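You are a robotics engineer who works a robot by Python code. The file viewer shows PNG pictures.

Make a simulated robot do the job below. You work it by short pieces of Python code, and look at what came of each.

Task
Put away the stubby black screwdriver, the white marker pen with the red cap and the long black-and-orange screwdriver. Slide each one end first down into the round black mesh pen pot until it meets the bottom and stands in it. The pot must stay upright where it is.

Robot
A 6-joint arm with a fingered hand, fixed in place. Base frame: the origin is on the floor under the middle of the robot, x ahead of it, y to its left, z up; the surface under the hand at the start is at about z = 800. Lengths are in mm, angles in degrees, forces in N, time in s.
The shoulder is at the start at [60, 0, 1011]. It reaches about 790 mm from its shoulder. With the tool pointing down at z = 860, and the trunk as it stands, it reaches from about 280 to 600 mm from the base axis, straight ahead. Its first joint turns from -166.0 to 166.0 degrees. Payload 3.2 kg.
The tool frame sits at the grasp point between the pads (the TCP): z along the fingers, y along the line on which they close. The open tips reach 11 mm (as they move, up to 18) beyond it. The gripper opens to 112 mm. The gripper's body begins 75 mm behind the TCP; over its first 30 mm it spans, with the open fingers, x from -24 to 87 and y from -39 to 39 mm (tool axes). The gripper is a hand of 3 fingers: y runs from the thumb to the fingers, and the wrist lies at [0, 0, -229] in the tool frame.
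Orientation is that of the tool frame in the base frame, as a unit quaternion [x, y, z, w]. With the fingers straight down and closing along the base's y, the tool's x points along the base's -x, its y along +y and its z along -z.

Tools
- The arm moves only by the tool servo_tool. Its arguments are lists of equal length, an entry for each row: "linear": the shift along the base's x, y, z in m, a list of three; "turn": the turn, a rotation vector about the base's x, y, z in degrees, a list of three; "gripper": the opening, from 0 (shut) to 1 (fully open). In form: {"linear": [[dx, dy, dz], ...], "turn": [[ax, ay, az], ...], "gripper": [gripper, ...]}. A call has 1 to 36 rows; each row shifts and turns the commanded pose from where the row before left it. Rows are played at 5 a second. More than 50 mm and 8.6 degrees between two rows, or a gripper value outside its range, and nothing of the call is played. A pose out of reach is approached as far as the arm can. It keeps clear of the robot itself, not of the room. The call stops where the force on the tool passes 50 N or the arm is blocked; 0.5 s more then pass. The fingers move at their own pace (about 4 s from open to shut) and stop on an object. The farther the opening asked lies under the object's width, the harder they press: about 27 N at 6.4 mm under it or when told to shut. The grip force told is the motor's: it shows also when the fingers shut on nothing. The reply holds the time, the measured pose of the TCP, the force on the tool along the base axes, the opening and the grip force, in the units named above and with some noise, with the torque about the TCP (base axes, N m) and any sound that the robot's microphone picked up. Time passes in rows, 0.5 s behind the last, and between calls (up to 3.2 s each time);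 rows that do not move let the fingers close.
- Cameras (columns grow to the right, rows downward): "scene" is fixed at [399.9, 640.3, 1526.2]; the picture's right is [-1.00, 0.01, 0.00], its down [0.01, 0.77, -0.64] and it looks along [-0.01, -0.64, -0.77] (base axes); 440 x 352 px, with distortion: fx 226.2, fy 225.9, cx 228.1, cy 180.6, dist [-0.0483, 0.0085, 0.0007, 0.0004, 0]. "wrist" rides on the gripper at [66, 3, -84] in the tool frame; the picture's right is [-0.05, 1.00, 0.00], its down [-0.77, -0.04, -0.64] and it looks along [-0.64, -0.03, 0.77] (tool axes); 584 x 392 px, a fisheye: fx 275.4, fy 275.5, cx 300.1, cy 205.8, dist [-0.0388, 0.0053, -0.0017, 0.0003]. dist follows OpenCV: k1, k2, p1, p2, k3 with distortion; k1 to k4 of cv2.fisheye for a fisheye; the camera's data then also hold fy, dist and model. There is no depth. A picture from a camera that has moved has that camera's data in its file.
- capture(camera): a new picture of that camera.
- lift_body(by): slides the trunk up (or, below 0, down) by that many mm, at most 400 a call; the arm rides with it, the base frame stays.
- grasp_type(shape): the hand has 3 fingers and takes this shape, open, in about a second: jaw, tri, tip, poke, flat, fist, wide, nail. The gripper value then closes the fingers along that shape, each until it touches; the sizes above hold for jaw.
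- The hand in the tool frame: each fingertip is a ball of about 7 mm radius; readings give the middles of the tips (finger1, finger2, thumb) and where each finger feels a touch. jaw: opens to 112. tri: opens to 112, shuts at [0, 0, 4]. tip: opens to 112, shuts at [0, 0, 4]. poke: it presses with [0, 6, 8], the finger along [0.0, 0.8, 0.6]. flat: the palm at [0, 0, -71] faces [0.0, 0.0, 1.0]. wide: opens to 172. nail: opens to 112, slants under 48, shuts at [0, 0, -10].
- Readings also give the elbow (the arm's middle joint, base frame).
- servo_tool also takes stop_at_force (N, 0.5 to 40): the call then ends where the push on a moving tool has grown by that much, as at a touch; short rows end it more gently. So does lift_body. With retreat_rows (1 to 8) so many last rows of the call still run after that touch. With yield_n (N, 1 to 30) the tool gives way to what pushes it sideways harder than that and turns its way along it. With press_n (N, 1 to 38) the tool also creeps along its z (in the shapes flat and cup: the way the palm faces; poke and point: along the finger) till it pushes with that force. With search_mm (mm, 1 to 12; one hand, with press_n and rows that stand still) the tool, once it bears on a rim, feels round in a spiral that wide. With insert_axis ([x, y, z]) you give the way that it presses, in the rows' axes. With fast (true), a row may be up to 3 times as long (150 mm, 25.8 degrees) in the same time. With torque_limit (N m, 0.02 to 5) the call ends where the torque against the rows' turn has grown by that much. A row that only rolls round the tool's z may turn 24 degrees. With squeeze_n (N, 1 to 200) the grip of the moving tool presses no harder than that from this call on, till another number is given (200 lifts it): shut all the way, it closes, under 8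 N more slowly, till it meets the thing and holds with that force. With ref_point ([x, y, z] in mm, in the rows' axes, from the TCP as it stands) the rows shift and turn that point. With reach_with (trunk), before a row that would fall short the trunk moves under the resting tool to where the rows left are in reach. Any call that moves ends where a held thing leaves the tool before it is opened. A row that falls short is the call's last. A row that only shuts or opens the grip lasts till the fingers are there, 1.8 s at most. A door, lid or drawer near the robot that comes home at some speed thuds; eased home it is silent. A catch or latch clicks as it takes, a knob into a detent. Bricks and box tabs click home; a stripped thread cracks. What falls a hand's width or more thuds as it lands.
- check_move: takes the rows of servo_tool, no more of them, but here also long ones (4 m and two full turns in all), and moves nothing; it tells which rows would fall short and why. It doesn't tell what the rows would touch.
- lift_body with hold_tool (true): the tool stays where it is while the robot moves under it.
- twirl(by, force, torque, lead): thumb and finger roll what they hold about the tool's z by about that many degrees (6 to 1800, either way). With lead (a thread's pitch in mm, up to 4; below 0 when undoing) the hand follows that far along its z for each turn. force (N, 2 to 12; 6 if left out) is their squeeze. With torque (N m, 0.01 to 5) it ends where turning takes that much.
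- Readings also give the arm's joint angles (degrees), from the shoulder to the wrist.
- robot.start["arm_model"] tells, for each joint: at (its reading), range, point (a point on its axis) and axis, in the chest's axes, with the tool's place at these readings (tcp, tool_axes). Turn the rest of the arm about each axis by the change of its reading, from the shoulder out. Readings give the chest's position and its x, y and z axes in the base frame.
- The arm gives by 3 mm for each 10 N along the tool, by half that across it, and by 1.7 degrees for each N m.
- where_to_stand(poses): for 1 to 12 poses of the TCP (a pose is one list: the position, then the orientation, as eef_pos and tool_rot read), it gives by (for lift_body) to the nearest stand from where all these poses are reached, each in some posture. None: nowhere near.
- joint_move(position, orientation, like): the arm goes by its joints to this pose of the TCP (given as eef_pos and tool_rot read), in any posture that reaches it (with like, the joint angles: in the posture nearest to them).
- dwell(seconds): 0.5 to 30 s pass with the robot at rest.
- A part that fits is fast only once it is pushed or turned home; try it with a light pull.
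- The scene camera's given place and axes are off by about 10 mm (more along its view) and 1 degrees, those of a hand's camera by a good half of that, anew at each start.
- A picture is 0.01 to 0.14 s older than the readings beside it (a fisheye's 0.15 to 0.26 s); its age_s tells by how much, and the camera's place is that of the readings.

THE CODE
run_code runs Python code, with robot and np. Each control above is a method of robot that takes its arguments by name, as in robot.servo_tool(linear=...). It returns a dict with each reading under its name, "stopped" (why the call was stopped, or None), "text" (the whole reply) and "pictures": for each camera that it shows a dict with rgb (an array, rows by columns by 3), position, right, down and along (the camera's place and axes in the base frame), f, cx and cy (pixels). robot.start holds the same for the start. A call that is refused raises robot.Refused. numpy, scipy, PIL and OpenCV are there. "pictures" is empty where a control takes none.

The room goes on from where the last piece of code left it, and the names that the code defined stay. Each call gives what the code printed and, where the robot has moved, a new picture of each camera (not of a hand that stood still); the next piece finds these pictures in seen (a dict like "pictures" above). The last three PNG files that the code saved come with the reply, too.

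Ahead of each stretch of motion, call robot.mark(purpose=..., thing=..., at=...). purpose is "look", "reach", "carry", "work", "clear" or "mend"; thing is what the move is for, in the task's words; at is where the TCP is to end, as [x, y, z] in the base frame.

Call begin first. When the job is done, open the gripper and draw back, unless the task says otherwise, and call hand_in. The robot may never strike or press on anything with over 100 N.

Request:
begin()

```text
The code runs in /workdir/runs/start0.
time: 0.0
eef_pos: [156.6, 372.4, 1087.4]
tool_rot: [0.0, 1.0, 0.0, 0.0]
contact_force: [0.1, -0.2, 1.1]
wrist_torque: [-0.02, -0.01, -0.01]
gripper_width: 112.2
gripper_force: 0.2
shape: jaw
fingertips: [[9.6, 61.9, 4.8], [-9.6, 62.1, 4.8], [0.1, -63.2, 3.9]]
joint angles: [-75.2, 17.8, 0.0, 72.1, -35.3, 109.6, -50.2]
elbow: [92.1, 118.7, 1280.7]
trunk travel left (down, up): [-494.0, 96.0]
chest position: [0.3, 0.4, 1010.1]
chest axes: [[1.0, 0.0004, 0.0001], [-0.0004, 1.0, -0.0001], [-0.0001, 0.0001, 1.0]]
at 0 s; pictures: scene, wrist
```

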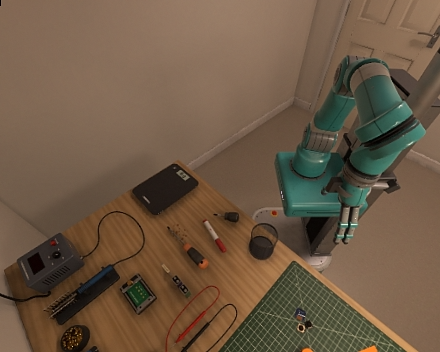

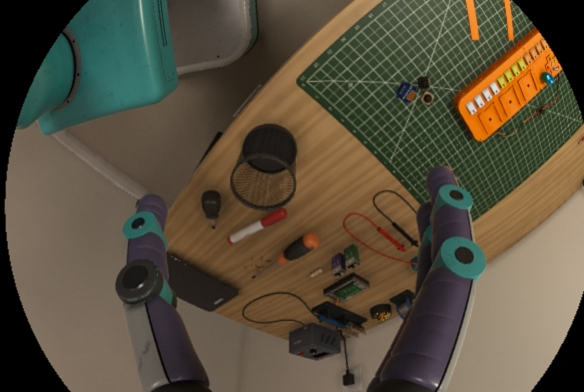

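```python
from PIL import Image
import cv2, json
s=robot.start
print(s.keys())
print(s['arm_model'])
for k,p in s['pictures'].items():
    print(k,{a:b for a,b in p.items() if a!='rgb'})
def up(p,box,sc,name):
    im=Image.fromarray(p['rgb']).crop(box)
    im=im.resize((im.width*sc,im.height*sc),Image.LANCZOS); im.save(name)
up(s['pictures']['scene'],(150,190,300,310),7,'a.png')
up(s['pictures']['wrist'],(180,110,360,300),6,'b.png')
```

```text
dict_keys(['stopped', 'text', 'time', 'eef_pos', 'tool_rot', 'contact_force', 'wrist_torque', 'gripper_width', 'gripper_force', 'shape', 'fingertips', 'joint angles', 'elbow', 'trunk travel left (down, up)', 'chest position', 'chest axes', 'pictures', 'arm_model'])
{'at': [-75.19, 17.81, 0.0, 72.08, -35.34, 109.63, -50.18], 'range': [[-164.0, 164.0], [-84.0, 118.0], [0.0, 0.0], [2.0, 147.0], [-164.0, 164.0], [-164.0, 164.0], [-172.0, 172.0]], 'point': [[60.1, -0.1, -152.2], [60.1, -0.1, 0.1], [67.0, 26.1, 84.5], [91.5, 118.5, 271.3], [112.8, 199.2, 305.4], [158.2, 371.0, 305.7], [158.2, 371.0, 235.7]], 'axis': [[-0.0001, 0.0001, -1.0], [-0.9668, 0.2557, 0.0001], [0.0, 0.0, 0.0], [-0.9668, 0.2557, 0.0001], [0.2557, 0.9668, 0.002], [-0.5548, 0.6651, -0.4999], [-0.0001, 0.0003, -1.0]], 'slides': [False, False, False, False, False, False, False], 'tcp': [158.2, 371.0, 77.0], 'tool_axes': [[-1.0, -0.0002, 0.0001], [-0.0002, 1.0, 0.0003], [-0.0001, 0.0003, -1.0]]}
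scene {'position': array([ 399.9,  640.3, 1526.2]), 'right': array([-0.9999,  0.0116,  0.    ]), 'down': array([ 0.0089,  0.7687, -0.6395]), 'along': array([-0.0074, -0.6395, -0.7688]), 'f': 226.2, 'cx': 228.1, 'cy': 180.6, 'fy': 225.9, 'dist': array([-0.0483,  0.0085,  0.0007,  0.0004,  0.    ]), 'model': 'radial', 'age_s': 0.096}
wrist {'position': array([  90.3,  374.6, 1170.6]), 'right': array([ 0.0462,  0.9989, -0.0011]), 'down': array([ 0.7715, -0.0351,  0.6353]), 'along': array([ 0.6346, -0.0302, -0.7722]), 'f': 275.4, 'cx': 300.1, 'cy': 205.8, 'fy': 275.5, 'dist': array([-0.0388,  0.0053, -0.0017,  0.0003]), 'model': 'fisheye', 'age_s': 0.237}
at 0 s; pictures: a.png, b.png
```

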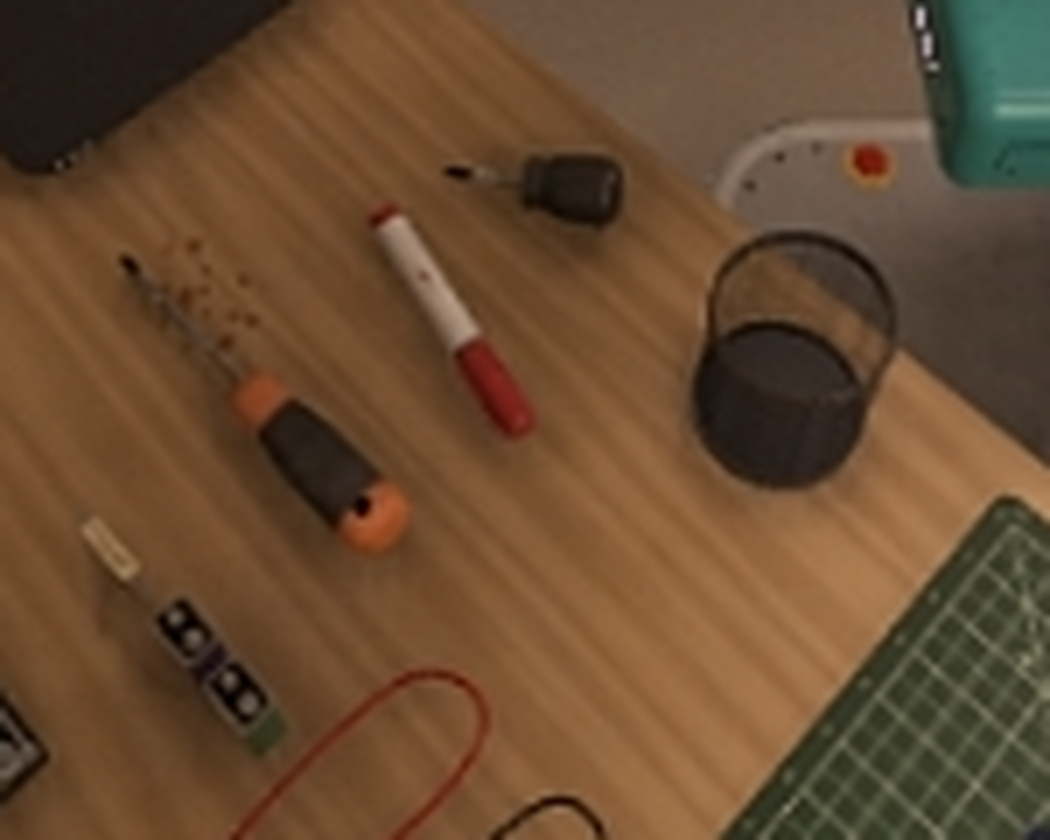

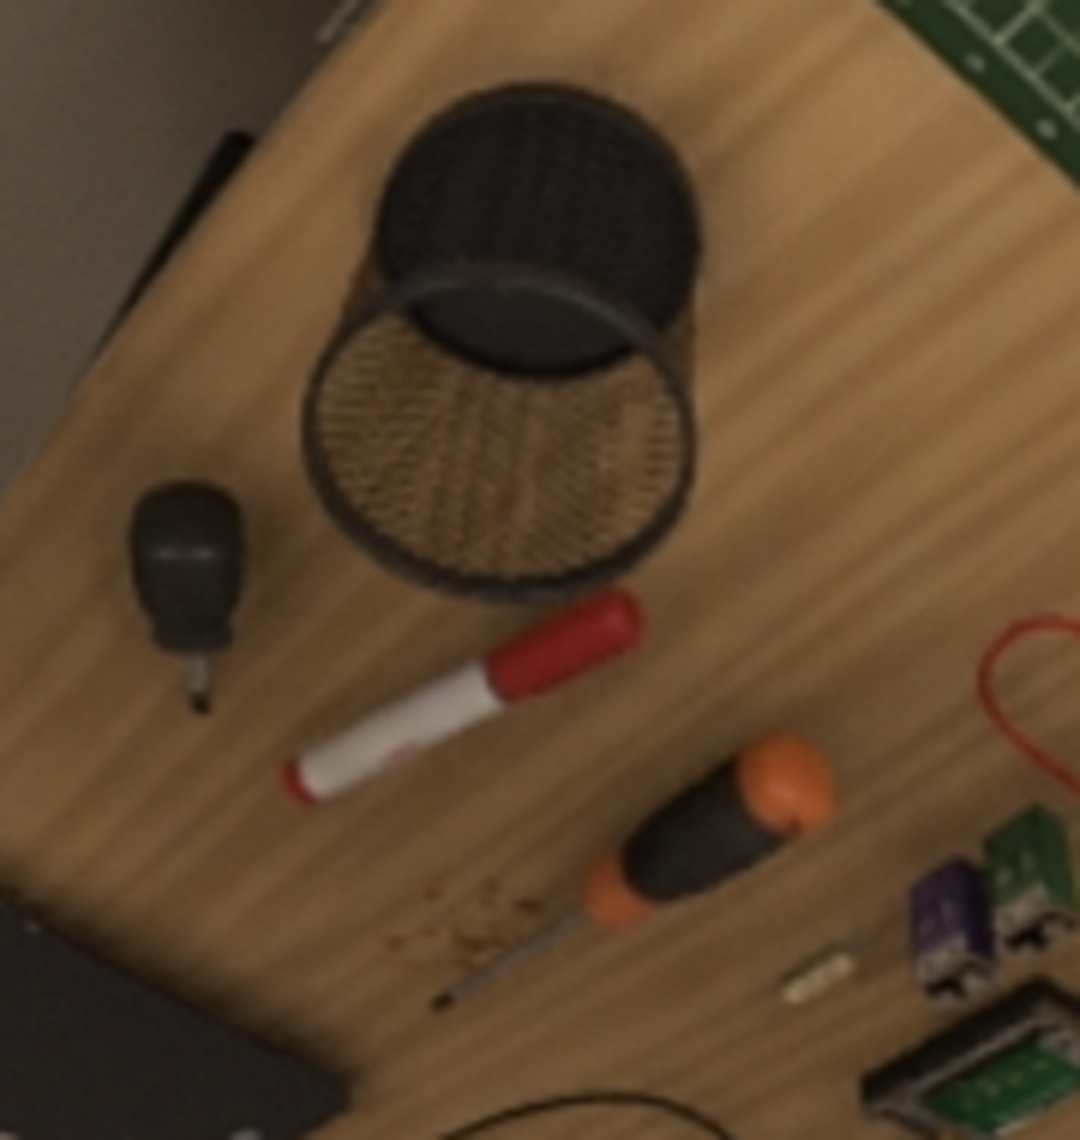

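```python
from scipy.spatial.transform import Rotation as Rot
from scipy.optimize import least_squares
def KD(p):
    return np.array([[p['f'],0,p['cx']],[0,p['fy'],p['cy']],[0,0,1.]]),np.array(p['dist'],float)
def camR(p): 
    M=np.array([p['right'],p['down'],p['along']]).T
    u,_,v=np.linalg.svd(M); return u@v
def ray(p,uv):
    K,D=KD(p); a=np.array(uv,float).reshape(-1,1,2)
    n=(cv2.fisheye.undistortPoints(a,K,D) if p['model']=='fisheye' else cv2.undistortPoints(a,K,D)).reshape(-1,2)
    d=np.c_[n,np.ones(len(n))]@camR(p).T
    d/=np.linalg.norm(d,axis=1)[:,None]
    return d if np.ndim(uv)>1 else d[0]
def proj(p,X):
    K,D=KD(p); c=((np.array(X,float).reshape(-1,3)-p['position'])@camR(p)).reshape(-1,1,3)
    z=np.zeros(3)
    o=(cv2.fisheye.projectPoints(c,z,z,K,D) if p['model']=='fisheye' else cv2.projectPoints(c,z,z,K,D))[0].reshape(-1,2)
    return o if np.ndim(X)>1 else o[0]
def onz(p,uv,z):
    d=ray(p,uv); t=(z-p['position'][2])/d[...,2]
    return p['position']+d*np.array(t)[...,None]
def tri(obs):
    A=np.zeros((3,3));b=np.zeros(3)
    for p,uv in obs:
        d=ray(p,uv);M=np.eye(3)-np.outer(d,d);A+=M;b+=M@p['position']
    X=np.linalg.solve(A,b)
    return X,[round(float(np.linalg.norm(np.cross(X-p['position'],ray(p,uv)))),1) for p,uv in obs]
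def avg(cam,n=6):
    ps=[robot.capture(camera=cam)['pictures'][cam] for i in range(n)]
    p=dict(ps[-1]); p['rgb']=np.mean([q['rgb'] for q in ps],0).round().astype(np.uint8)
    for k in('position','right','down','along'): p[k]=np.mean([q[k] for q in ps],0)
    return p
np.set_printoptions(precision=1,suppress=True,linewidth=160)
S0=s['pictures']['scene'];W0=s['pictures']['wrist']
sa=lambda x,y:(150+(x+.5)/7-.5,190+(y+.5)/7-.5)
wa=lambda x,y:(180+(x+.5)/6-.5,110+(y+.5)/6-.5)
pts={'stub tip':(sa(445,172),wa(202,713)),'stub handle':(sa(585,188),wa(187,545)),
'mark end':(sa(381,212),wa(290,783)),'mark mid':(sa(468,347),wa(492,683)),'mark cap':(sa(520,428),wa(632,612)),
'long tip':(sa(123,257),wa(433,1005)),'long ball':(sa(374,517),wa(786,782)),'long neck':(sa(258,397),wa(617,893)),
'pot bottom':(sa(780,404),wa(538,235)),'mat corner':(sa(1005,494),(297,82)),'fuse':(sa(110,548),wa(818,977))}
for k,(a,b) in pts.items():
    print(k,*tri([(S0,a),(W0,b)]),onz(S0,a,808),onz(W0,b,808))
R=Rot.from_quat(s['tool_rot']).as_matrix()
for f in s['fingertips']:
    X=np.array(s['eef_pos'])+R@f; print(proj(S0,X),proj(W0,X))
up(S0,(300,160,400,260),9,'a.png')
up(W0,(0,0,584,392),2,'b.png')
up(S0,(0,0,440,352),3,'c.png')
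```

```text
stub tip [451.7 187.2 789.7] [4.0, 4.0] [449.9 203.  808. ] [436.6 192.  808. ]
stub handle [376.5 202.9 796.1] [3.1, 3.1] [376.5 213.5 808. ] [369.  205.1 808. ]
mark end [485.1 211.2 789.9] [4.4, 4.4] [482.2 226.6 808. ] [469.1 214.4 808. ]
mark mid [437.8 289.6 792.6] [4.8, 4.8] [435.8 302.1 808. ] [426.5 288.6 808. ]
mark cap [411.6 334.2 792.5] [2.7, 2.7] [410.5 343.4 808. ] [400.1 333.5 808. ]
long tip [619.1 236.6 787.1] [3.3, 3.3] [612.  251.6 808. ] [592.8 241.  808. ]
long ball [478.8 379.3 800.9] [3.2, 3.2] [476.8 385.  808. ] [473.5 376.5 808. ]
long neck [538.7 318.6 796.1] [3.1, 3.1] [535.5 327.  808. ] [526.8 317.5 808. ]
pot bottom [285.  320.5 787.9] [4.0, 4.0] [286.9 333.2 808. ] [276.8 319.8 808. ]
mat corner [181.6 367.5 783.5] [2.3, 2.3] [187.7 378.5 808. ] [177.  366.1 808. ]
fuse [601.3 389.4 789.4] [2.9, 2.9] [595.1 398.5 808. ] [578.6 386.3 808. ]
[345.7 238.4] [448.6 171.8]
[337.  238.6] [438.3 207. ]
[325.1 191.3] [161.1 201.4]
at 0 s; pictures: a.png, b.png, c.png
```

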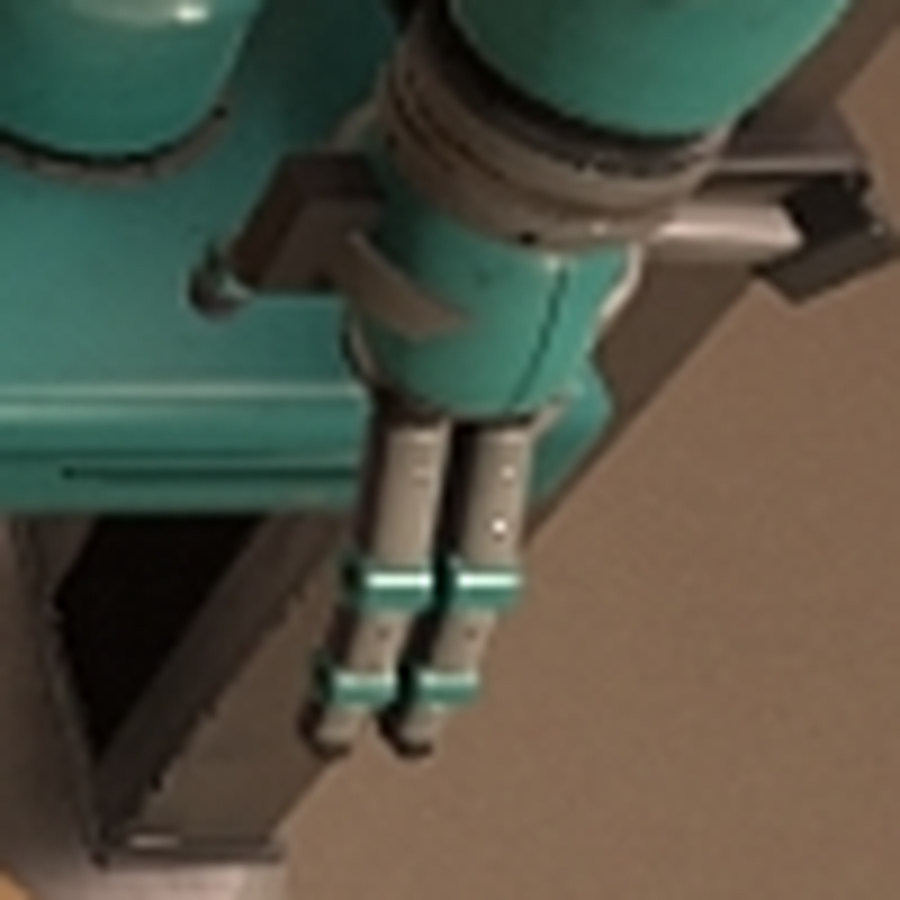

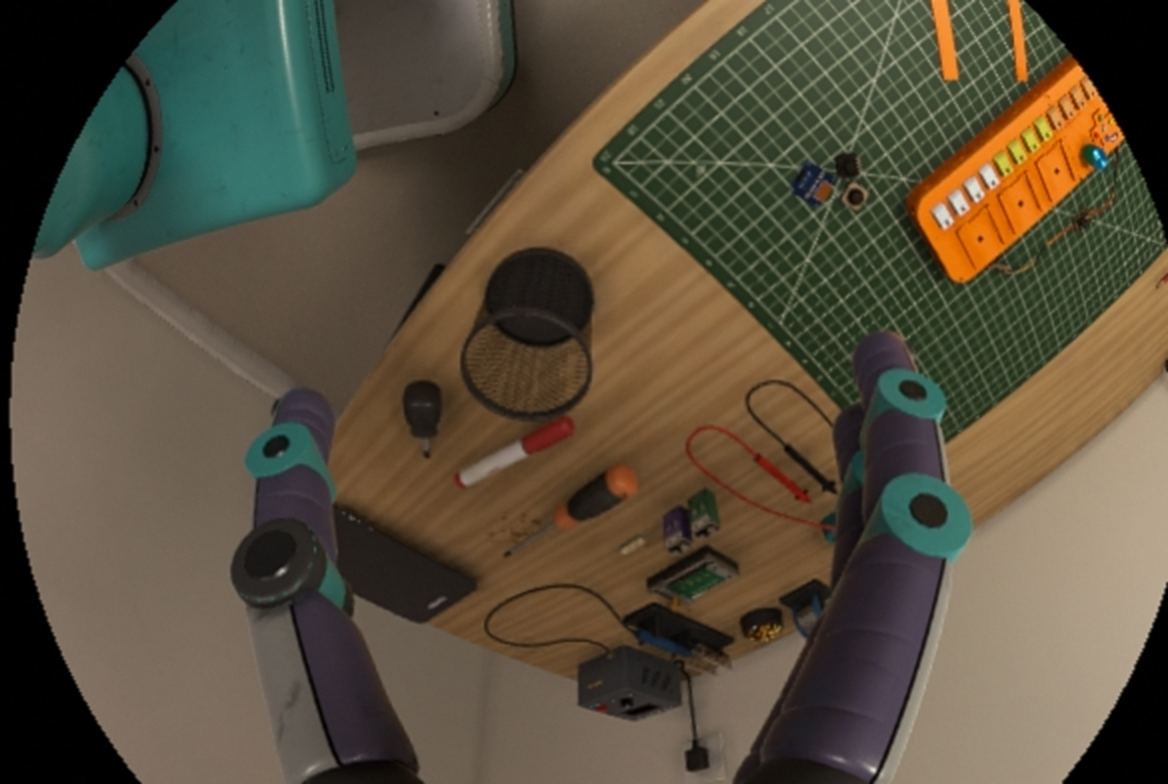

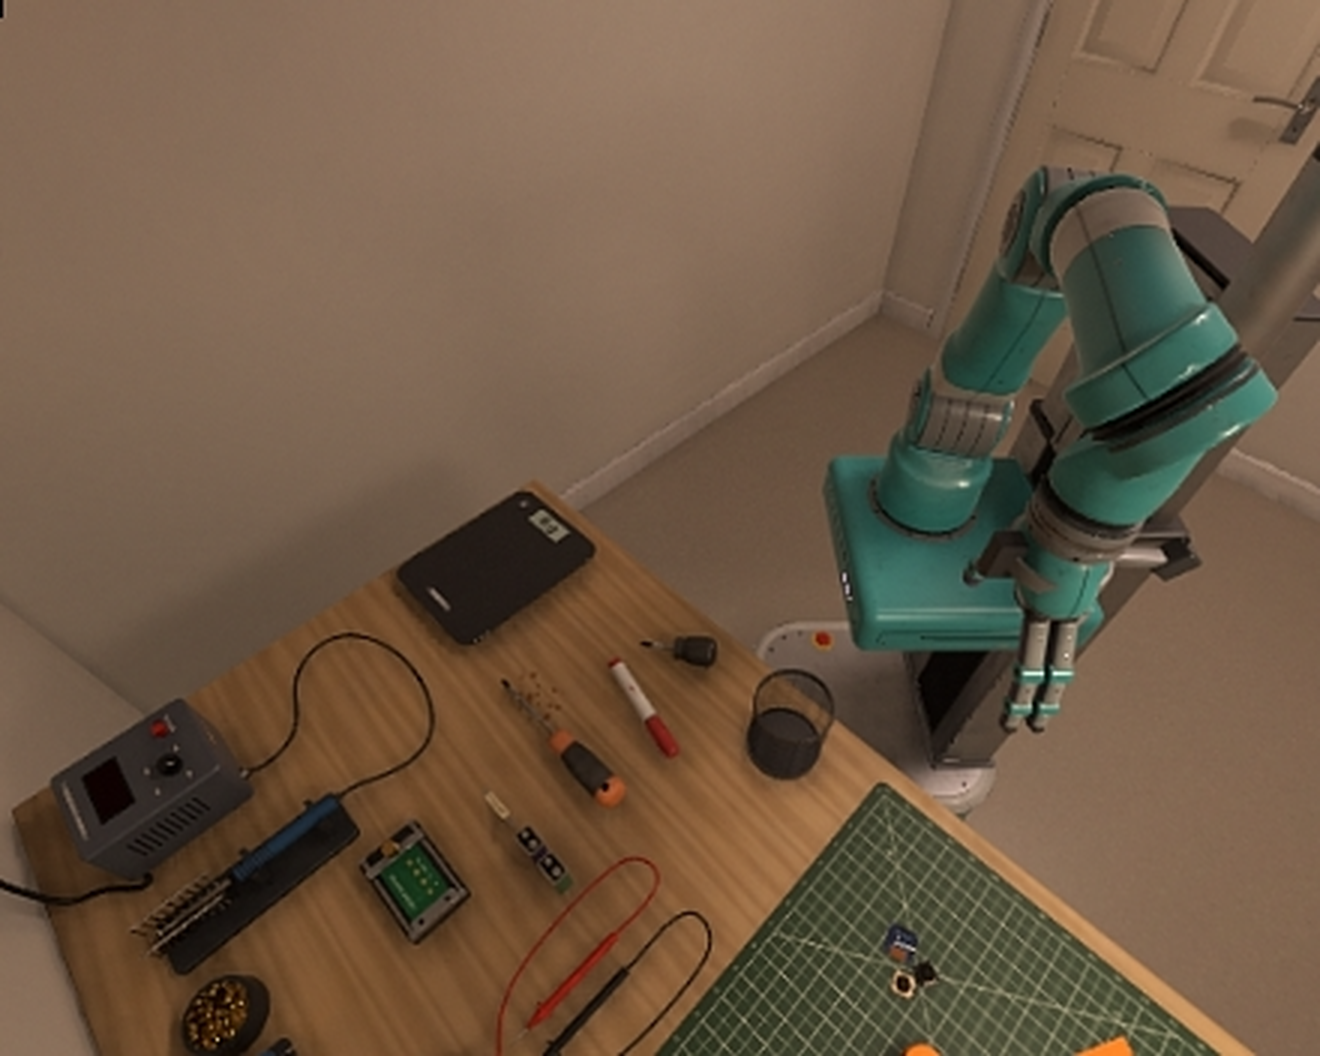

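```python
S0=avg('scene',8);W0=avg('wrist',8)
P0=np.array(s['eef_pos']);R0=Rot.from_quat(s['tool_rot']).as_matrix()
im=cv2.resize(S0['rgb'][150:260,300:410],None,fx=9,fy=9,interpolation=cv2.INTER_CUBIC)
im=(255*(im/255.)**0.7).astype(np.uint8)
for t in [(66,3,-84),(87,0,-75),(87,0,-105),(0,0,-71),(0,0,-116),(0,0,-229),(-66,0,-84),(0,39,-75),(10,62,4.8),(-10,62,4.8),(0,-63,4)]:
    u=proj(S0,P0+R0@np.array(t)); x=int((u[0]-300+.5)*9);y=int((u[1]-150+.5)*9)
    cv2.circle(im,(x,y),4,(255,255,0),-1);cv2.putText(im,str(t),(x+5,y),0,0.45,(255,255,0),1)
Image.fromarray(im).save('a.png')
def crop(p,box,sc,name,g=0.7,pts=None):
    x0,y0,x1,y1=box
    im=cv2.resize(p['rgb'][y0:y1,x0:x1],None,fx=sc,fy=sc,interpolation=cv2.INTER_CUBIC)
    im=(255*(im/255.)**g).astype(np.uint8)
    if pts is not None:
        for u in proj(p,np.array(pts)):
            cv2.circle(im,(int(round((u[0]-x0+.5)*sc-.5)),int(round((u[1]-y0+.5)*sc-.5))),2,(0,255,255),-1)
    Image.fromarray(im).save(name)
    return lambda x,y:(x0+(x+.5)/sc-.5,y0+(y+.5)/sc-.5)
rimW=[wa(*q) for q in [(310,420),(335,345),(400,295),(480,277),(560,290),(640,335),(688,440),(660,520),(590,575),(510,592),(420,570),(340,505)]]
botW=[wa(*q) for q in [(376,230),(400,155),(460,100),(540,83),(620,105),(680,165),(700,240),(670,320),(610,365),(540,380),(470,365),(410,315)]]
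rimS=[sa(*q) for q in [(711,310),(735,258),(795,233),(860,258),(892,325),(870,380)]]
botS=[sa(*q) for q in [(694,400),(715,455),(780,489),(840,465),(868,405),(780,321),(725,340),(835,345)]]
for zt in (785,790,795,800):
    def res(v,p,rim,bot):
        return np.r_[np.linalg.norm(onz(p,rim,zt+v[2])[:,:2]-v[:2],axis=1)-v[3],np.linalg.norm(onz(p,bot,zt+3)[:,:2]-v[:2],axis=1)-v[4]]
    a=least_squares(res,[285,320,100,42,40],args=(W0,rimW,botW));b=least_squares(res,[285,320,100,42,40],args=(S0,rimS,botS))
    print(zt,a.x,np.std(a.fun).round(2),b.x,np.std(b.fun).round(2))
```

```text
785 [288.  316.5  97.2  40.8  43.4] 0.57 [283.9 323.5  97.2  40.1  42.4] 0.84
790 [285.4 317.3  96.   40.3  42.8] 0.56 [284.7 325.6  96.5  39.9  42.1] 0.83
795 [282.8 318.1  94.7  39.7  42.3] 0.56 [285.5 327.8  95.9  39.6  41.8] 0.83
800 [280.2 318.8  93.5  39.2  41.7] 0.55 [286.3 329.9  95.3  39.3  41.6] 0.82
at 0 s; pictures: a.png
```

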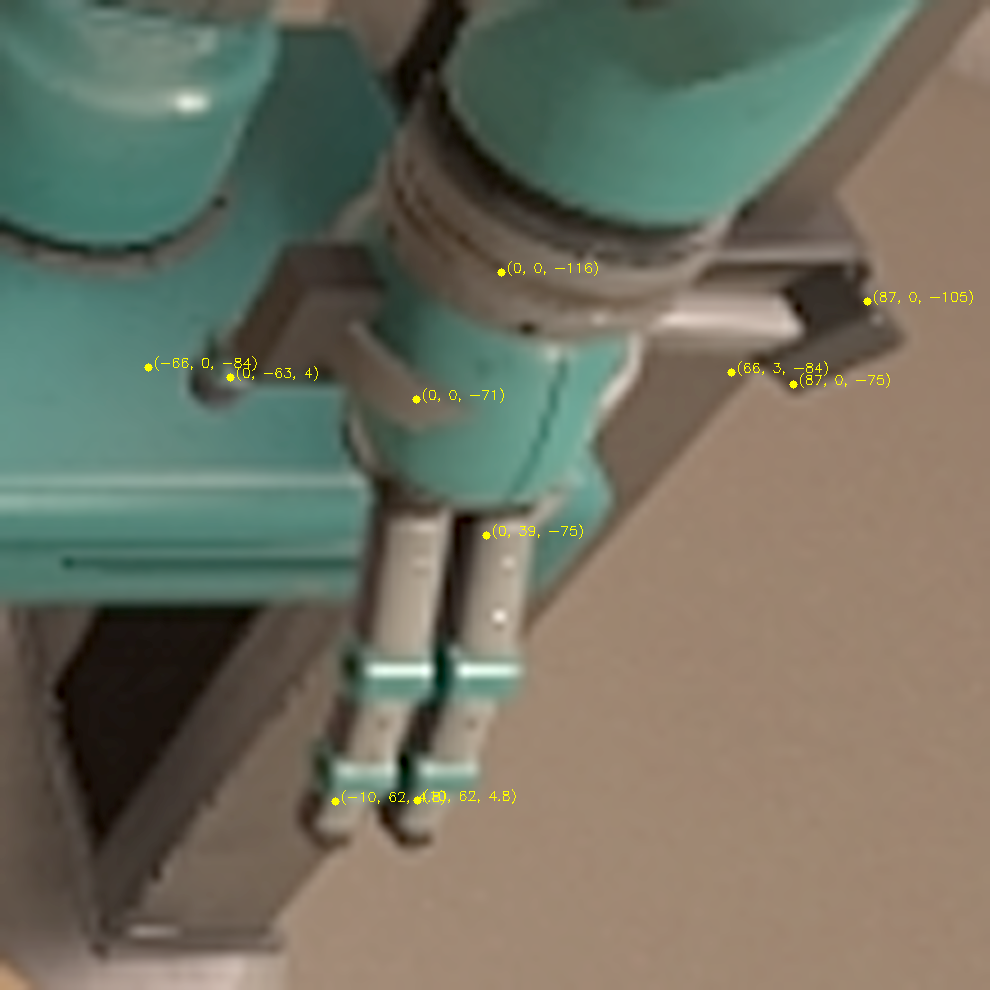

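```python
AM=s['arm_model'];q0=np.array(AM['at']);rng=np.array(AM['range']);JP=np.array(AM['point']);JA=np.array(AM['axis'])
chest=np.array(s['chest position']);IDX=[0,1,3,4,5,6]
def fk(q,ch=None,links=False):
    ch=chest if ch is None else ch
    R=np.eye(3);t=np.zeros(3);L=[]
    for i in IDX:
        L.append(R@JP[i]+t+ch)
        r=Rot.from_rotvec(JA[i]/np.linalg.norm(JA[i])*np.radians(q[i]-q0[i])).as_matrix()
        t=t+R@(JP[i]-r@JP[i]);R=R@r
    o=(R@np.array(AM['tcp'])+t+ch,R@np.array(AM['tool_axes']).T)
    return o+(np.array(L),) if links else o
def ik(P,R,qi,ch=None):
    def f(v):
        q=np.zeros(7);q[IDX]=v;p,r=fk(q,ch)
        return np.r_[p-P,200*Rot.from_matrix(r@R.T).as_rotvec()]
    o=least_squares(f,np.clip(np.array(qi)[IDX],rng[IDX,0]+.01,rng[IDX,1]-.01),bounds=(rng[IDX,0],rng[IDX,1]),max_nfev=60)
    q=np.zeros(7);q[IDX]=o.x;return q,np.linalg.norm(o.fun)
def allik(P,R,n=25,ch=None):
    out=[];g=np.random.default_rng(0)
    for i in range(n):
        qi=q0.copy();qi[4:]=g.uniform(-160,160,3);qi[0]=-45;qi[1]=40;qi[3]=100
        q,e=ik(P,R,qi,ch)
        if e<1 and not any(np.abs(q-o).max()<2 for o in out): out.append(q)
    return out
Z=np.array([0,0,1.])
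def hv(az): return np.array([np.cos(np.radians(az)),np.sin(np.radians(az)),0])
def RT(az,t,top=True):
    a=hv(az);t=np.radians(t)
    z=np.sin(t)*a-np.cos(t)*Z;x=(np.cos(t)*a+np.sin(t)*Z)*(1 if top else -1)
    return np.array([x,np.cross(z,x),z]).T
for nm,P,az in [('stub',(374,202,803),-12),('mark cap held',(425,310,798),-59),('mark end held',(475,228,798),121),('long tipdown',(495,362,803),-45.5),('long handle down',(530,327,803),134.5)]:
    for t,top in [(55,True),(40,True),(30,False)]:
        print(nm,t,top,[list(q[IDX].round().astype(int).tolist()) for q in allik(np.array(P),RT(az,t,top),14)])
```

```text
stub 55 True [[-62, 45, 133, -123, 64, -109], [-62, 45, 133, 92, -64, 106]]
stub 40 True [[-54, 37, 132, -111, 43, -118], [-54, 37, 132, 91, -43, 84]]
stub 30 False [[-48, 33, 129, 101, -30, -120], [-48, 33, 129, -94, 30, 45]]
mark cap held 55 True []
mark cap held 40 True [[-56, 68, 56, -65, 94, -168]]
mark cap held 30 False [[-53, 62, 63, -53, 83, 13]]
mark end held 55 True [[-7, 72, 57, -100, -101, 167], [-7, 72, 57, 18, 101, -76]]
mark end held 40 True [[-12, 63, 67, -116, -84, 164], [-12, 63, 67, 16, 84, -64]]
mark end held 30 False [[-15, 58, 72, 12, 74, 125], [-15, 58, 72, -127, -74, -13]]
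long tipdown 55 True []
long tipdown 40 True []
long tipdown 30 False []
long handle down 55 True []
long handle down 40 True []
long handle down 30 False []
at 0 s; pictures: none, as the robot has not moved
```

```python
def frames(q,ch=None):
    ch=chest if ch is None else ch
    R=np.eye(3);t=np.zeros(3);L=[];A=[]
    for i in IDX:
        L.append(R@JP[i]+t+ch);A.append(R@JA[i])
        r=Rot.from_rotvec(JA[i]/np.linalg.norm(JA[i])*np.radians(q[i]-q0[i])).as_matrix()
        t=t+R@(JP[i]-r@JP[i]);R=R@r
    return np.array(L),np.array(A)
def ring(c,a,r,n=36):
    a=np.array(a,float);a=a/np.linalg.norm(a);u=np.cross(a,[0.3,0.5,0.81]);u/=np.linalg.norm(u);v=np.cross(a,u)
    th=np.linspace(0,2*np.pi,n,endpoint=False)
    return np.array(c)+r*(np.cos(th)[:,None]*u+np.sin(th)[:,None]*v)
def wristpts(q):
    L,A=frames(q);W=L[4]
    return np.vstack([ring(W+A[5]*113,A[5],38),ring(W+A[5]*95,A[5],40),ring(W+A[5]*70,A[5],40),ring(W+A[4]*55,A[4],42),ring(W+A[4]*70,A[4],42),ring(W-A[3]*70,A[3],42)])
crop(S0,(320,90,440,250),7,'a.png',pts=wristpts(q0)+[-1,0,-4])
for az in (-12,-2,5):
  for t in (50,55,60):
    for q in allik(np.array([366,204,808]),RT(az,t),8):
        w=wristpts(q);d=np.hypot(np.maximum(np.linalg.norm(w[:,:2]-[285,318],axis=1)-43,0),np.maximum(w[:,2]-886,0))
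        print(az,t,q[IDX].round(),frames(q)[1][4].round(2),'pot',d.min().round(1),'zmin',w[:,2].min().round())
```

```text
-12 50 [ -61.   41.  134. -118.   57. -112.] [ 0.  -0.8 -0.6] pot 12.8 zmin 853.0
-12 50 [-61.  41. 134.  92. -57.  99.] [ 0.5  0.8 -0.4] pot 12.8 zmin 853.0
-12 55 [ -63.   44.  134. -121.   64. -109.] [ 0.1 -0.8 -0.5] pot 12.1 zmin 843.0
-12 55 [-63.  44. 134.  94. -64. 105.] [ 0.5  0.8 -0.5] pot 12.1 zmin 843.0
-12 60 [ -65.   48.  134. -123.   71. -108.] [ 0.1 -0.9 -0.5] pot 13.0 zmin 833.0
-12 60 [-65.  48. 134.  96. -71. 111.] [ 0.4  0.7 -0.5] pot 13.0 zmin 833.0
-2 50 [ -58.   40.  141. -136.   59. -105.] [ 0.2 -0.8 -0.5] pot 30.4 zmin 853.0
-2 50 [-58.  40. 141.  76. -59. 106.] [ 0.3  0.8 -0.5] pot 30.3 zmin 853.0
-2 55 [ -61.   43.  141. -138.   67. -104.] [ 0.3 -0.8 -0.5] pot 30.9 zmin 843.0
-2 55 [-61.  43. 141.  78. -67. 113.] [ 0.2  0.8 -0.6] pot 30.8 zmin 843.0
-2 60 [ -63.   47.  141. -140.   75. -103.] [ 0.3 -0.9 -0.4] pot 31.6 zmin 833.0
-2 60 [-63.  47. 141.  82. -75. 119.] [ 0.2  0.8 -0.6] pot 31.6 zmin 833.0
5 50 [ -55.   39.  145. -149.   61. -103.] [ 0.3 -0.8 -0.5] pot 41.5 zmin 853.0
5 50 [-55.  39. 145.  64. -61. 110.] [ 0.1  0.8 -0.6] pot 41.4 zmin 853.0
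5 55 [ -58.   43.  145. -151.   71. -102.] [ 0.4 -0.8 -0.4] pot 42.7 zmin 843.0
5 55 [-58.  43. 145.  68. -71. 117.] [ 0.1  0.8 -0.6] pot 42.7 zmin 843.0
5 60 [ -60.   48.  145. -153.   80. -101.] [ 0.4 -0.8 -0.4] pot 44.3 zmin 833.0
5 60 [-60.  48. 145.  73. -80. 124.] [ 0.1  0.7 -0.7] pot 44.3 zmin 833.0
at 0 s; pictures: a.png
```

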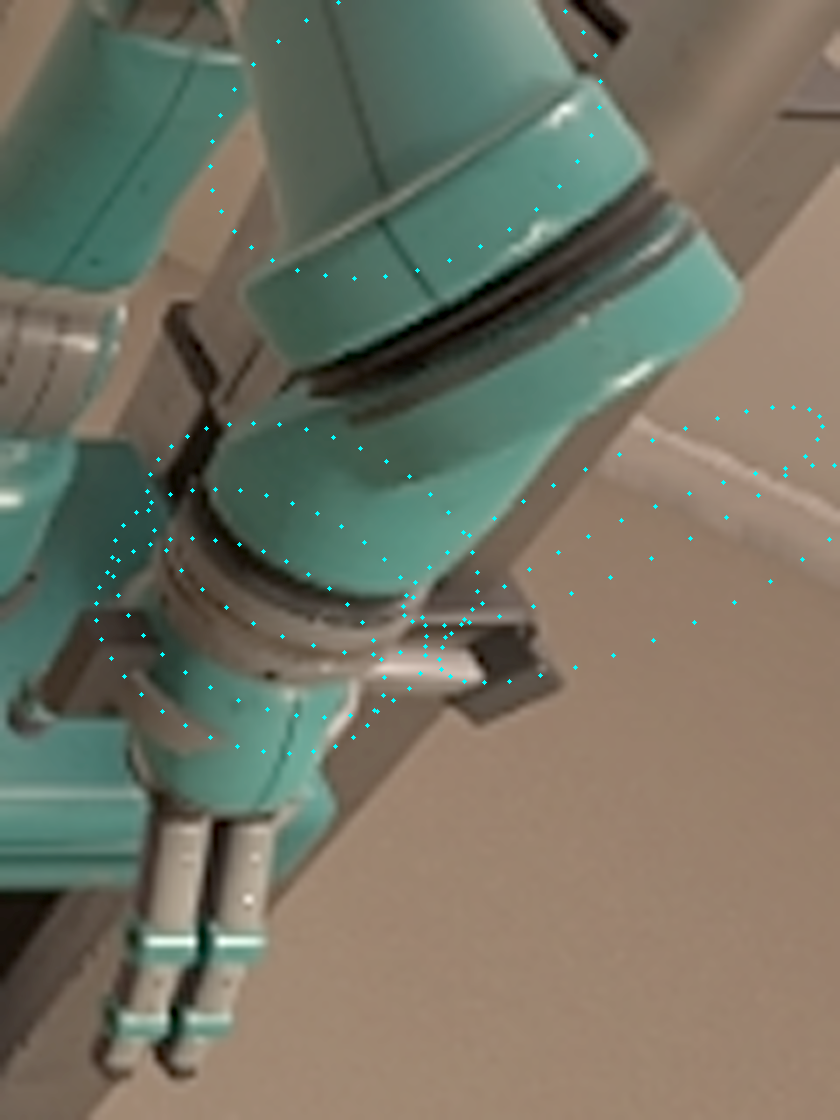

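```python
from scipy.interpolate import PchipInterpolator
from scipy.spatial.transform import Slerp
def pose(r): return np.array(r['eef_pos'],float),Rot.from_quat(r['tool_rot']).as_matrix()
last=s
def rows_from(fn,g0,g1,vl=32,va=7.0,ease=True,nmin=2):
    # fn(u)->(P,R), u in 0..1 ; rows with gentle start and end
    us=np.linspace(0,1,301);ps=[fn(u) for u in us]
    c=np.r_[0,np.cumsum([max(np.linalg.norm(b[0]-a[0])/vl,np.degrees(Rot.from_matrix(b[1]@a[1].T).magnitude())/va,1e-9) for a,b in zip(ps,ps[1:])])]
    n=max(nmin,int(np.ceil(c[-1]+(1.7 if ease else 0))))
    w=np.ones(n)
    if ease and n>=4: w[0]=w[-1]=.4;w[1]=w[-2]=.75
    uu=np.interp(np.r_[0,np.cumsum(w)]/w.sum()*c[-1],c,us);ps=[fn(u) for u in uu]
    return dict(linear=[((b[0]-a[0])/1000).tolist() for a,b in zip(ps,ps[1:])],
      turn=[np.degrees(Rot.from_matrix(b[1]@a[1].T).as_rotvec()).tolist() for a,b in zip(ps,ps[1:])],
      gripper=[float(g) for g in np.linspace(g0,g1,n+1)[1:]]),ps
def line(Pa,Ra,Pb,Rb):
    sl=Slerp([0,1],Rot.from_matrix([Ra,Rb]));Pa=np.array(Pa,float);Pb=np.array(Pb,float)
    return lambda u:(Pa+(Pb-Pa)*u,sl(min(max(u,0),1)).as_matrix())
def bez(cp,u):
    c=np.array(cp,float)
    while len(c)>1:c=c[:-1]*(1-u)+c[1:]*u
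    return c[0]
def follow(ps,r=None):
    r=last if r is None else r
    q=np.array(r['joint angles'])
    for i,(P,R) in enumerate(ps):
        q,e=ik(P,R,q,np.array(r['chest position']))
        if i%3==0 or i==len(ps)-1 or e>1: print(i,P,q[IDX].round(),round(e,1))
    return q
def show(r):
    global last
    last=r;print(r['text'])
cp=[P0,(230,330,1075),(335,215,1000),(345,208,885)]
fn=lambda u:(bez(cp,u),RT(180+172*u,55*u))
rw,ps=rows_from(fn,1,0.56,va=8)
print(len(rw['linear']));follow(ps)
print(robot.check_move(**rw)['text'])
r2={k:v+[x] for (k,v),x in zip(rw.items(),([0.02,-0.004,-0.078],[0,0,0],0.56))}
print(robot.check_move(**r2)['text'])
```

```text
25
0 [ 156.6  372.4 1087.4] [-76.  18.  72. -35. 110. -50.] 0.0
3 [ 177.6  359.  1082.4] [-69.  19.  72. -33. 113. -73.] 0.0
6 [ 208.5  335.6 1070.2] [ -63.   23.   69.  -37.  123. -107.] 0.0
9 [ 239.8  309.  1052.4] [ -60.   28.   66.  -49.  132. -139.] 0.0
12 [ 269.8  281.4 1029.1] [ -60.   30.   70.  -58.  131. -160.] 0.0
15 [ 296.9  255.3 1000.6] [ -61.   29.   82.  -61.  116. -169.] 0.0
18 [319.6 232.8 967.3] [ -64.   25.  100.  -64.   95. -166.] 0.0
21 [336.  216.3 929.4] [ -67.   23.  120.  -76.   73. -153.] 0.0
24 [344.4 208.5 890.9] [ -67.   25.  138. -105.   61. -128.] 0.0
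25 [345. 208. 885.] [ -67.   26.  141. -112.   62. -123.] 0.0
every row is in reach
fingertips at the last pose, as now bent (base frame): [[348.0, 144.0, 890.0], [336.0, 146.0, 874.0], [359.0, 269.0, 883.0]]
every row is in reach
fingertips at the last pose, as now bent (base frame): [[368.0, 140.0, 812.0], [356.0, 142.0, 796.0], [379.0, 265.0, 805.0]]
at 0 s; pictures: scene, wrist
```

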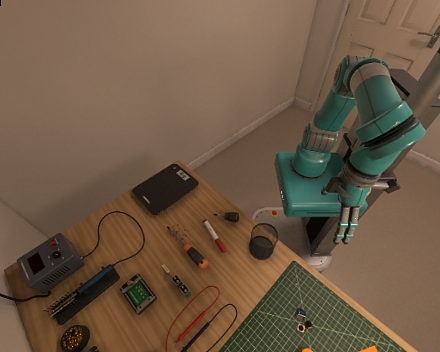

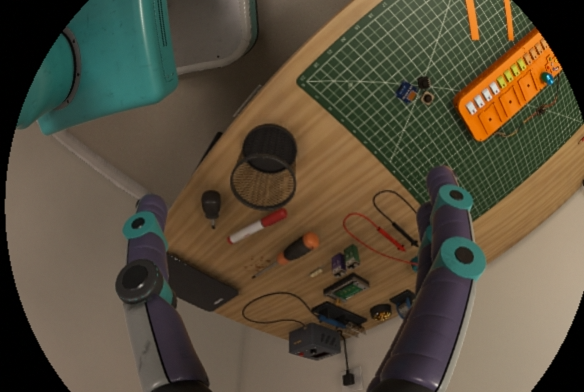

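```python
def jpath(Pa,Ra,Pb,Rb,qa,qb_guess,ch=None,cp=None):
    qa,e1=ik(np.array(Pa,float),Ra,qa,ch);qb,e2=ik(np.array(Pb,float),Rb,qb_guess,ch);print('ik',qa[IDX].round(),qb[IDX].round(),round(e1,2),round(e2,2))
    def fn(u):
        P,R=fk(qa+(qb-qa)*u,ch)
        return (P if cp is None else bez([Pa]+list(cp)+[Pb],u)),Rot.from_matrix(R).as_matrix()
    return fn
Ph=np.array([350,207,880.]);Rh=RT(-8,55)
fn=jpath(P0,R0,Ph,Rh,q0,[-67,26,0,141,-112,62,-123],cp=[(230,325,1070),(325,220,985)])
rw,ps=rows_from(fn,1,0.56,va=8)
print(len(rw['linear']));follow(ps)
def handpts(P,R,w=60):
    t=np.vstack([ring((0,0,z),(0,0,1),r,16) for z,r in[(-116,39),(-140,36),(-170,40),(-200,48),(-229,52)]]+[[(x,y,z) for x in(-24,24,87) for y in(-39,39) for z in(-75,-105)],[(x,y*(w/2+16),z) for x in(-20,20) for y in(-1,1) for z in(11,-20,-45)]])
    return P+t@R.T
def potclear(P,R,w=60,c=(285,318),top=888):
    h=handpts(P,R,w);return np.hypot(np.maximum(np.linalg.norm(h[:,:2]-c,axis=1)-43,0),np.maximum(h[:,2]-top,0)).min().round()
print([float(potclear(P,R,112*g)) for (P,R),g in zip(ps[1:],rw['gripper'])])
print(robot.check_move(**rw)['text'])
```

```text
ik [-76.  18.  72. -35. 110. -50.] [ -66.   27.  140. -113.   61. -122.] 0.0 0.0
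25
0 [ 156.6  372.4 1087.4] [-76.  18.  72. -35. 110. -50.] 0.0
3 [ 182.4  354.2 1078.9] [-78.  20.  72. -49. 114. -61.] 0.0
6 [ 216.7  326.3 1060.9] [-80.  20.  80. -62. 113. -75.] 0.0
9 [ 248.2  298.3 1037.9] [-80.  19.  92. -70. 106. -85.] 0.0
12 [ 276.6  272.  1011.2] [-80.  19. 105. -76.  97. -93.] 0.0
15 [301.3 248.7 981.8] [ -78.   19.  117.  -82.   87. -100.] 0.0
18 [322.  229.5 950.1] [ -75.   21.  128.  -91.   77. -106.] 0.0
21 [338.2 215.3 916.7] [ -71.   23.  136. -101.   69. -113.] 0.0
24 [348.8 207.7 884.7] [ -67.   26.  140. -112.   62. -121.] 0.0
25 [350. 207. 880.] [ -66.   27.  140. -113.   61. -122.] 0.0
[199.0, 198.0, 197.0, 183.0, 167.0, 151.0, 135.0, 119.0, 104.0, 91.0, 80.0, 68.0, 58.0, 50.0, 47.0, 50.0, 58.0, 66.0, 72.0, 60.0, 46.0, 34.0, 24.0, 19.0, 19.0]
every row is in reach
fingertips at the last pose, as now bent (base frame): [[353.0, 143.0, 886.0], [341.0, 145.0, 869.0], [364.0, 268.0, 878.0]]
at 0 s; pictures: scene, wrist
```

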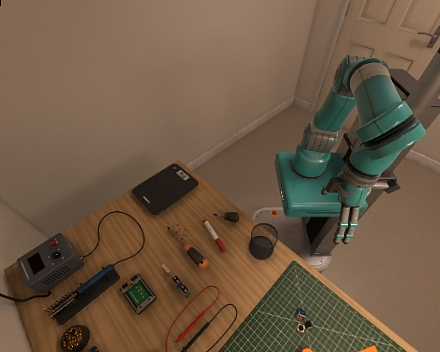

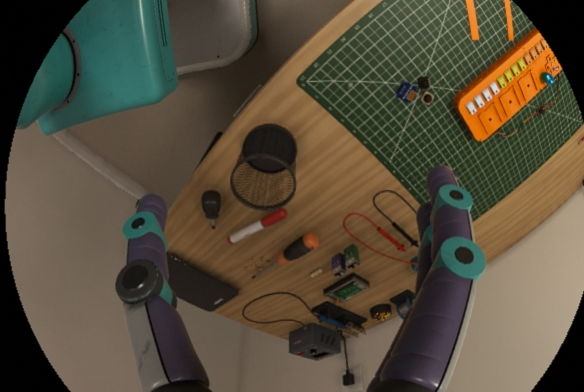

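```python
Ph=np.array([352,204,890.])
fn=jpath(P0,R0,Ph,Rh,q0,[-67,26,0,141,-112,62,-123],cp=[(230,325,1075),(332,212,995)])
rw,ps=rows_from(fn,1,0.52,va=8)
robot.mark(purpose='reach',thing='stubby black screwdriver',at=Ph.tolist())
show(robot.servo_tool(**rw))
r1=robot.capture(camera='wrist');print(r1['text'])
W1=avg('wrist',5);S1=avg('scene',6);T1=pose(r1)
crop(W1,(0,0,584,392),2,'a.png')
```

```text
ik [-76.  18.  72. -35. 110. -50.] [ -65.   25.  141. -112.   61. -124.] 0.0 0.0
time: 5.5
eef_pos: [354.7, 202.0, 890.9]
tool_rot: [0.884, -0.061, 0.463, 0.032]
contact_force: [0.6, 0.4, 0.3]
wrist_torque: [0.0, 0.01, 0.02]
gripper_width: 56.5
gripper_force: 0.0
shape: jaw
fingertips: [[10.3, 35.1, 5.0], [-10.2, 35.0, 3.7], [0.0, -36.4, 4.4]]
joint angles: [-64.7, 24.6, 0.0, 140.9, -113.3, 61.1, -124.0]
elbow: [128.1, 139.4, 1263.1]
joints allow a turn about the tool's z of: [290.0, -40.0]
trunk travel left (down, up): [-494.0, 96.0]
chest position: [0.3, 0.4, 1010.1]
chest axes: [[1.0, 0.0, 0.0001], [0.0, 1.0, -0.0002], [-0.0001, 0.0002, 1.0]]
taken
Traceback (most recent call last):
  File "code8", line 8, in <module>
    W1=avg('wrist',5);S1=avg('scene',6);T1=pose(r1)
                                           ~~~~^^^^
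  File "code6", line 4, in pose
    def pose(r): return np.array(r['eef_pos'],float),Rot.from_quat(r['tool_rot']).as_matrix()
                                 ~^^^^^^^^^^^
KeyError: 'eef_pos'
at 6 s; pictures: scene, wrist
```

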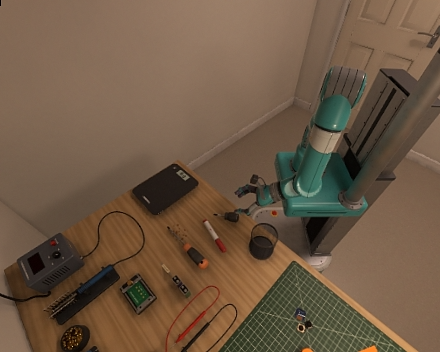

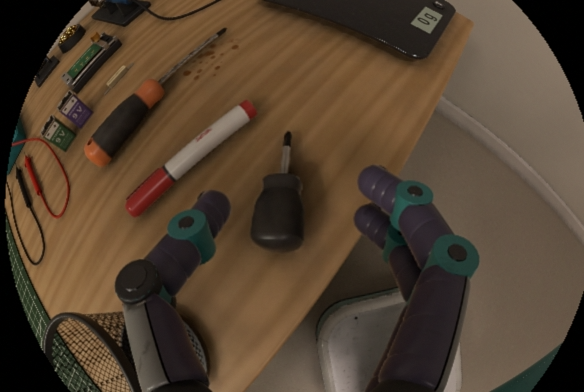

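```python
T1=pose(last);T0=(P0,R0)
print({a:b for a,b in W1.items() if a!='rgb'})
def totool(p,T):
    q=dict(p);q['position']=T[1].T@(p['position']-T[0])
    for k in('right','down','along'):q[k]=T[1].T@p[k]
    return q
C1=totool(W1,T1);C0=totool(W0,T0)
with np.printoptions(precision=4):
    for C in(C0,C1):print([C[k] for k in('position','right','down','along')])
def onx(p,uv,x):
    d=ray(p,uv);return p['position']+d*(x-p['position'][0])/d[0]
for n,uv,x in[('th tip',(214,207),0),('th dip',(187,223),9),('th pip',(137,279),11),('f1 tip',(374,182),10),('f1 dip',(414,191),19),('f1 pip',(456,253),20),('f2 tip',(368,218),-10)]:
    print(n,onx(C1,uv,x))
crop(W1,(0,0,584,392),2,'a.png')
f1=crop(W1,(60,10,330,270),4,'b.png')
f0=crop(W0,(160,170,380,320),6,'c.png')
```

```text
{'position': array([322.6, 203.7, 991.9]), 'right': array([-0.2, -1. , -0. ]), 'down': array([-0.9,  0.2, -0.3]), 'along': array([ 0.3, -0. , -1. ]), 'f': 275.4, 'cx': 300.1, 'cy': 205.8, 'fy': 275.5, 'dist': array([-0.,  0., -0.,  0.]), 'model': 'fisheye', 'age_s': 0.225}
[array([ 66.3,   2.2, -83.2]), array([-0.0462,  0.9989,  0.0011]), array([-0.7715, -0.0351, -0.6353]), array([-0.6346, -0.0302,  0.7722])]
[array([ 64.7845,   2.7358, -83.8438]), array([-0.0477,  0.9989, -0.0015]), array([-0.7704, -0.0377, -0.6364]), array([-0.6357, -0.0293,  0.7713])]
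th tip [  0. -34.  -4.]
th dip [  9.  -36.7 -22.8]
th pip [ 11.  -44.8 -47.6]
f1 tip [10.  26.4 -5.7]
f1 dip [ 19.   33.8 -23.5]
f1 pip [ 20.   36.4 -48.6]
f2 tip [-10.   27.   -2.6]
at 6 s; pictures: a.png, b.png, c.png
```

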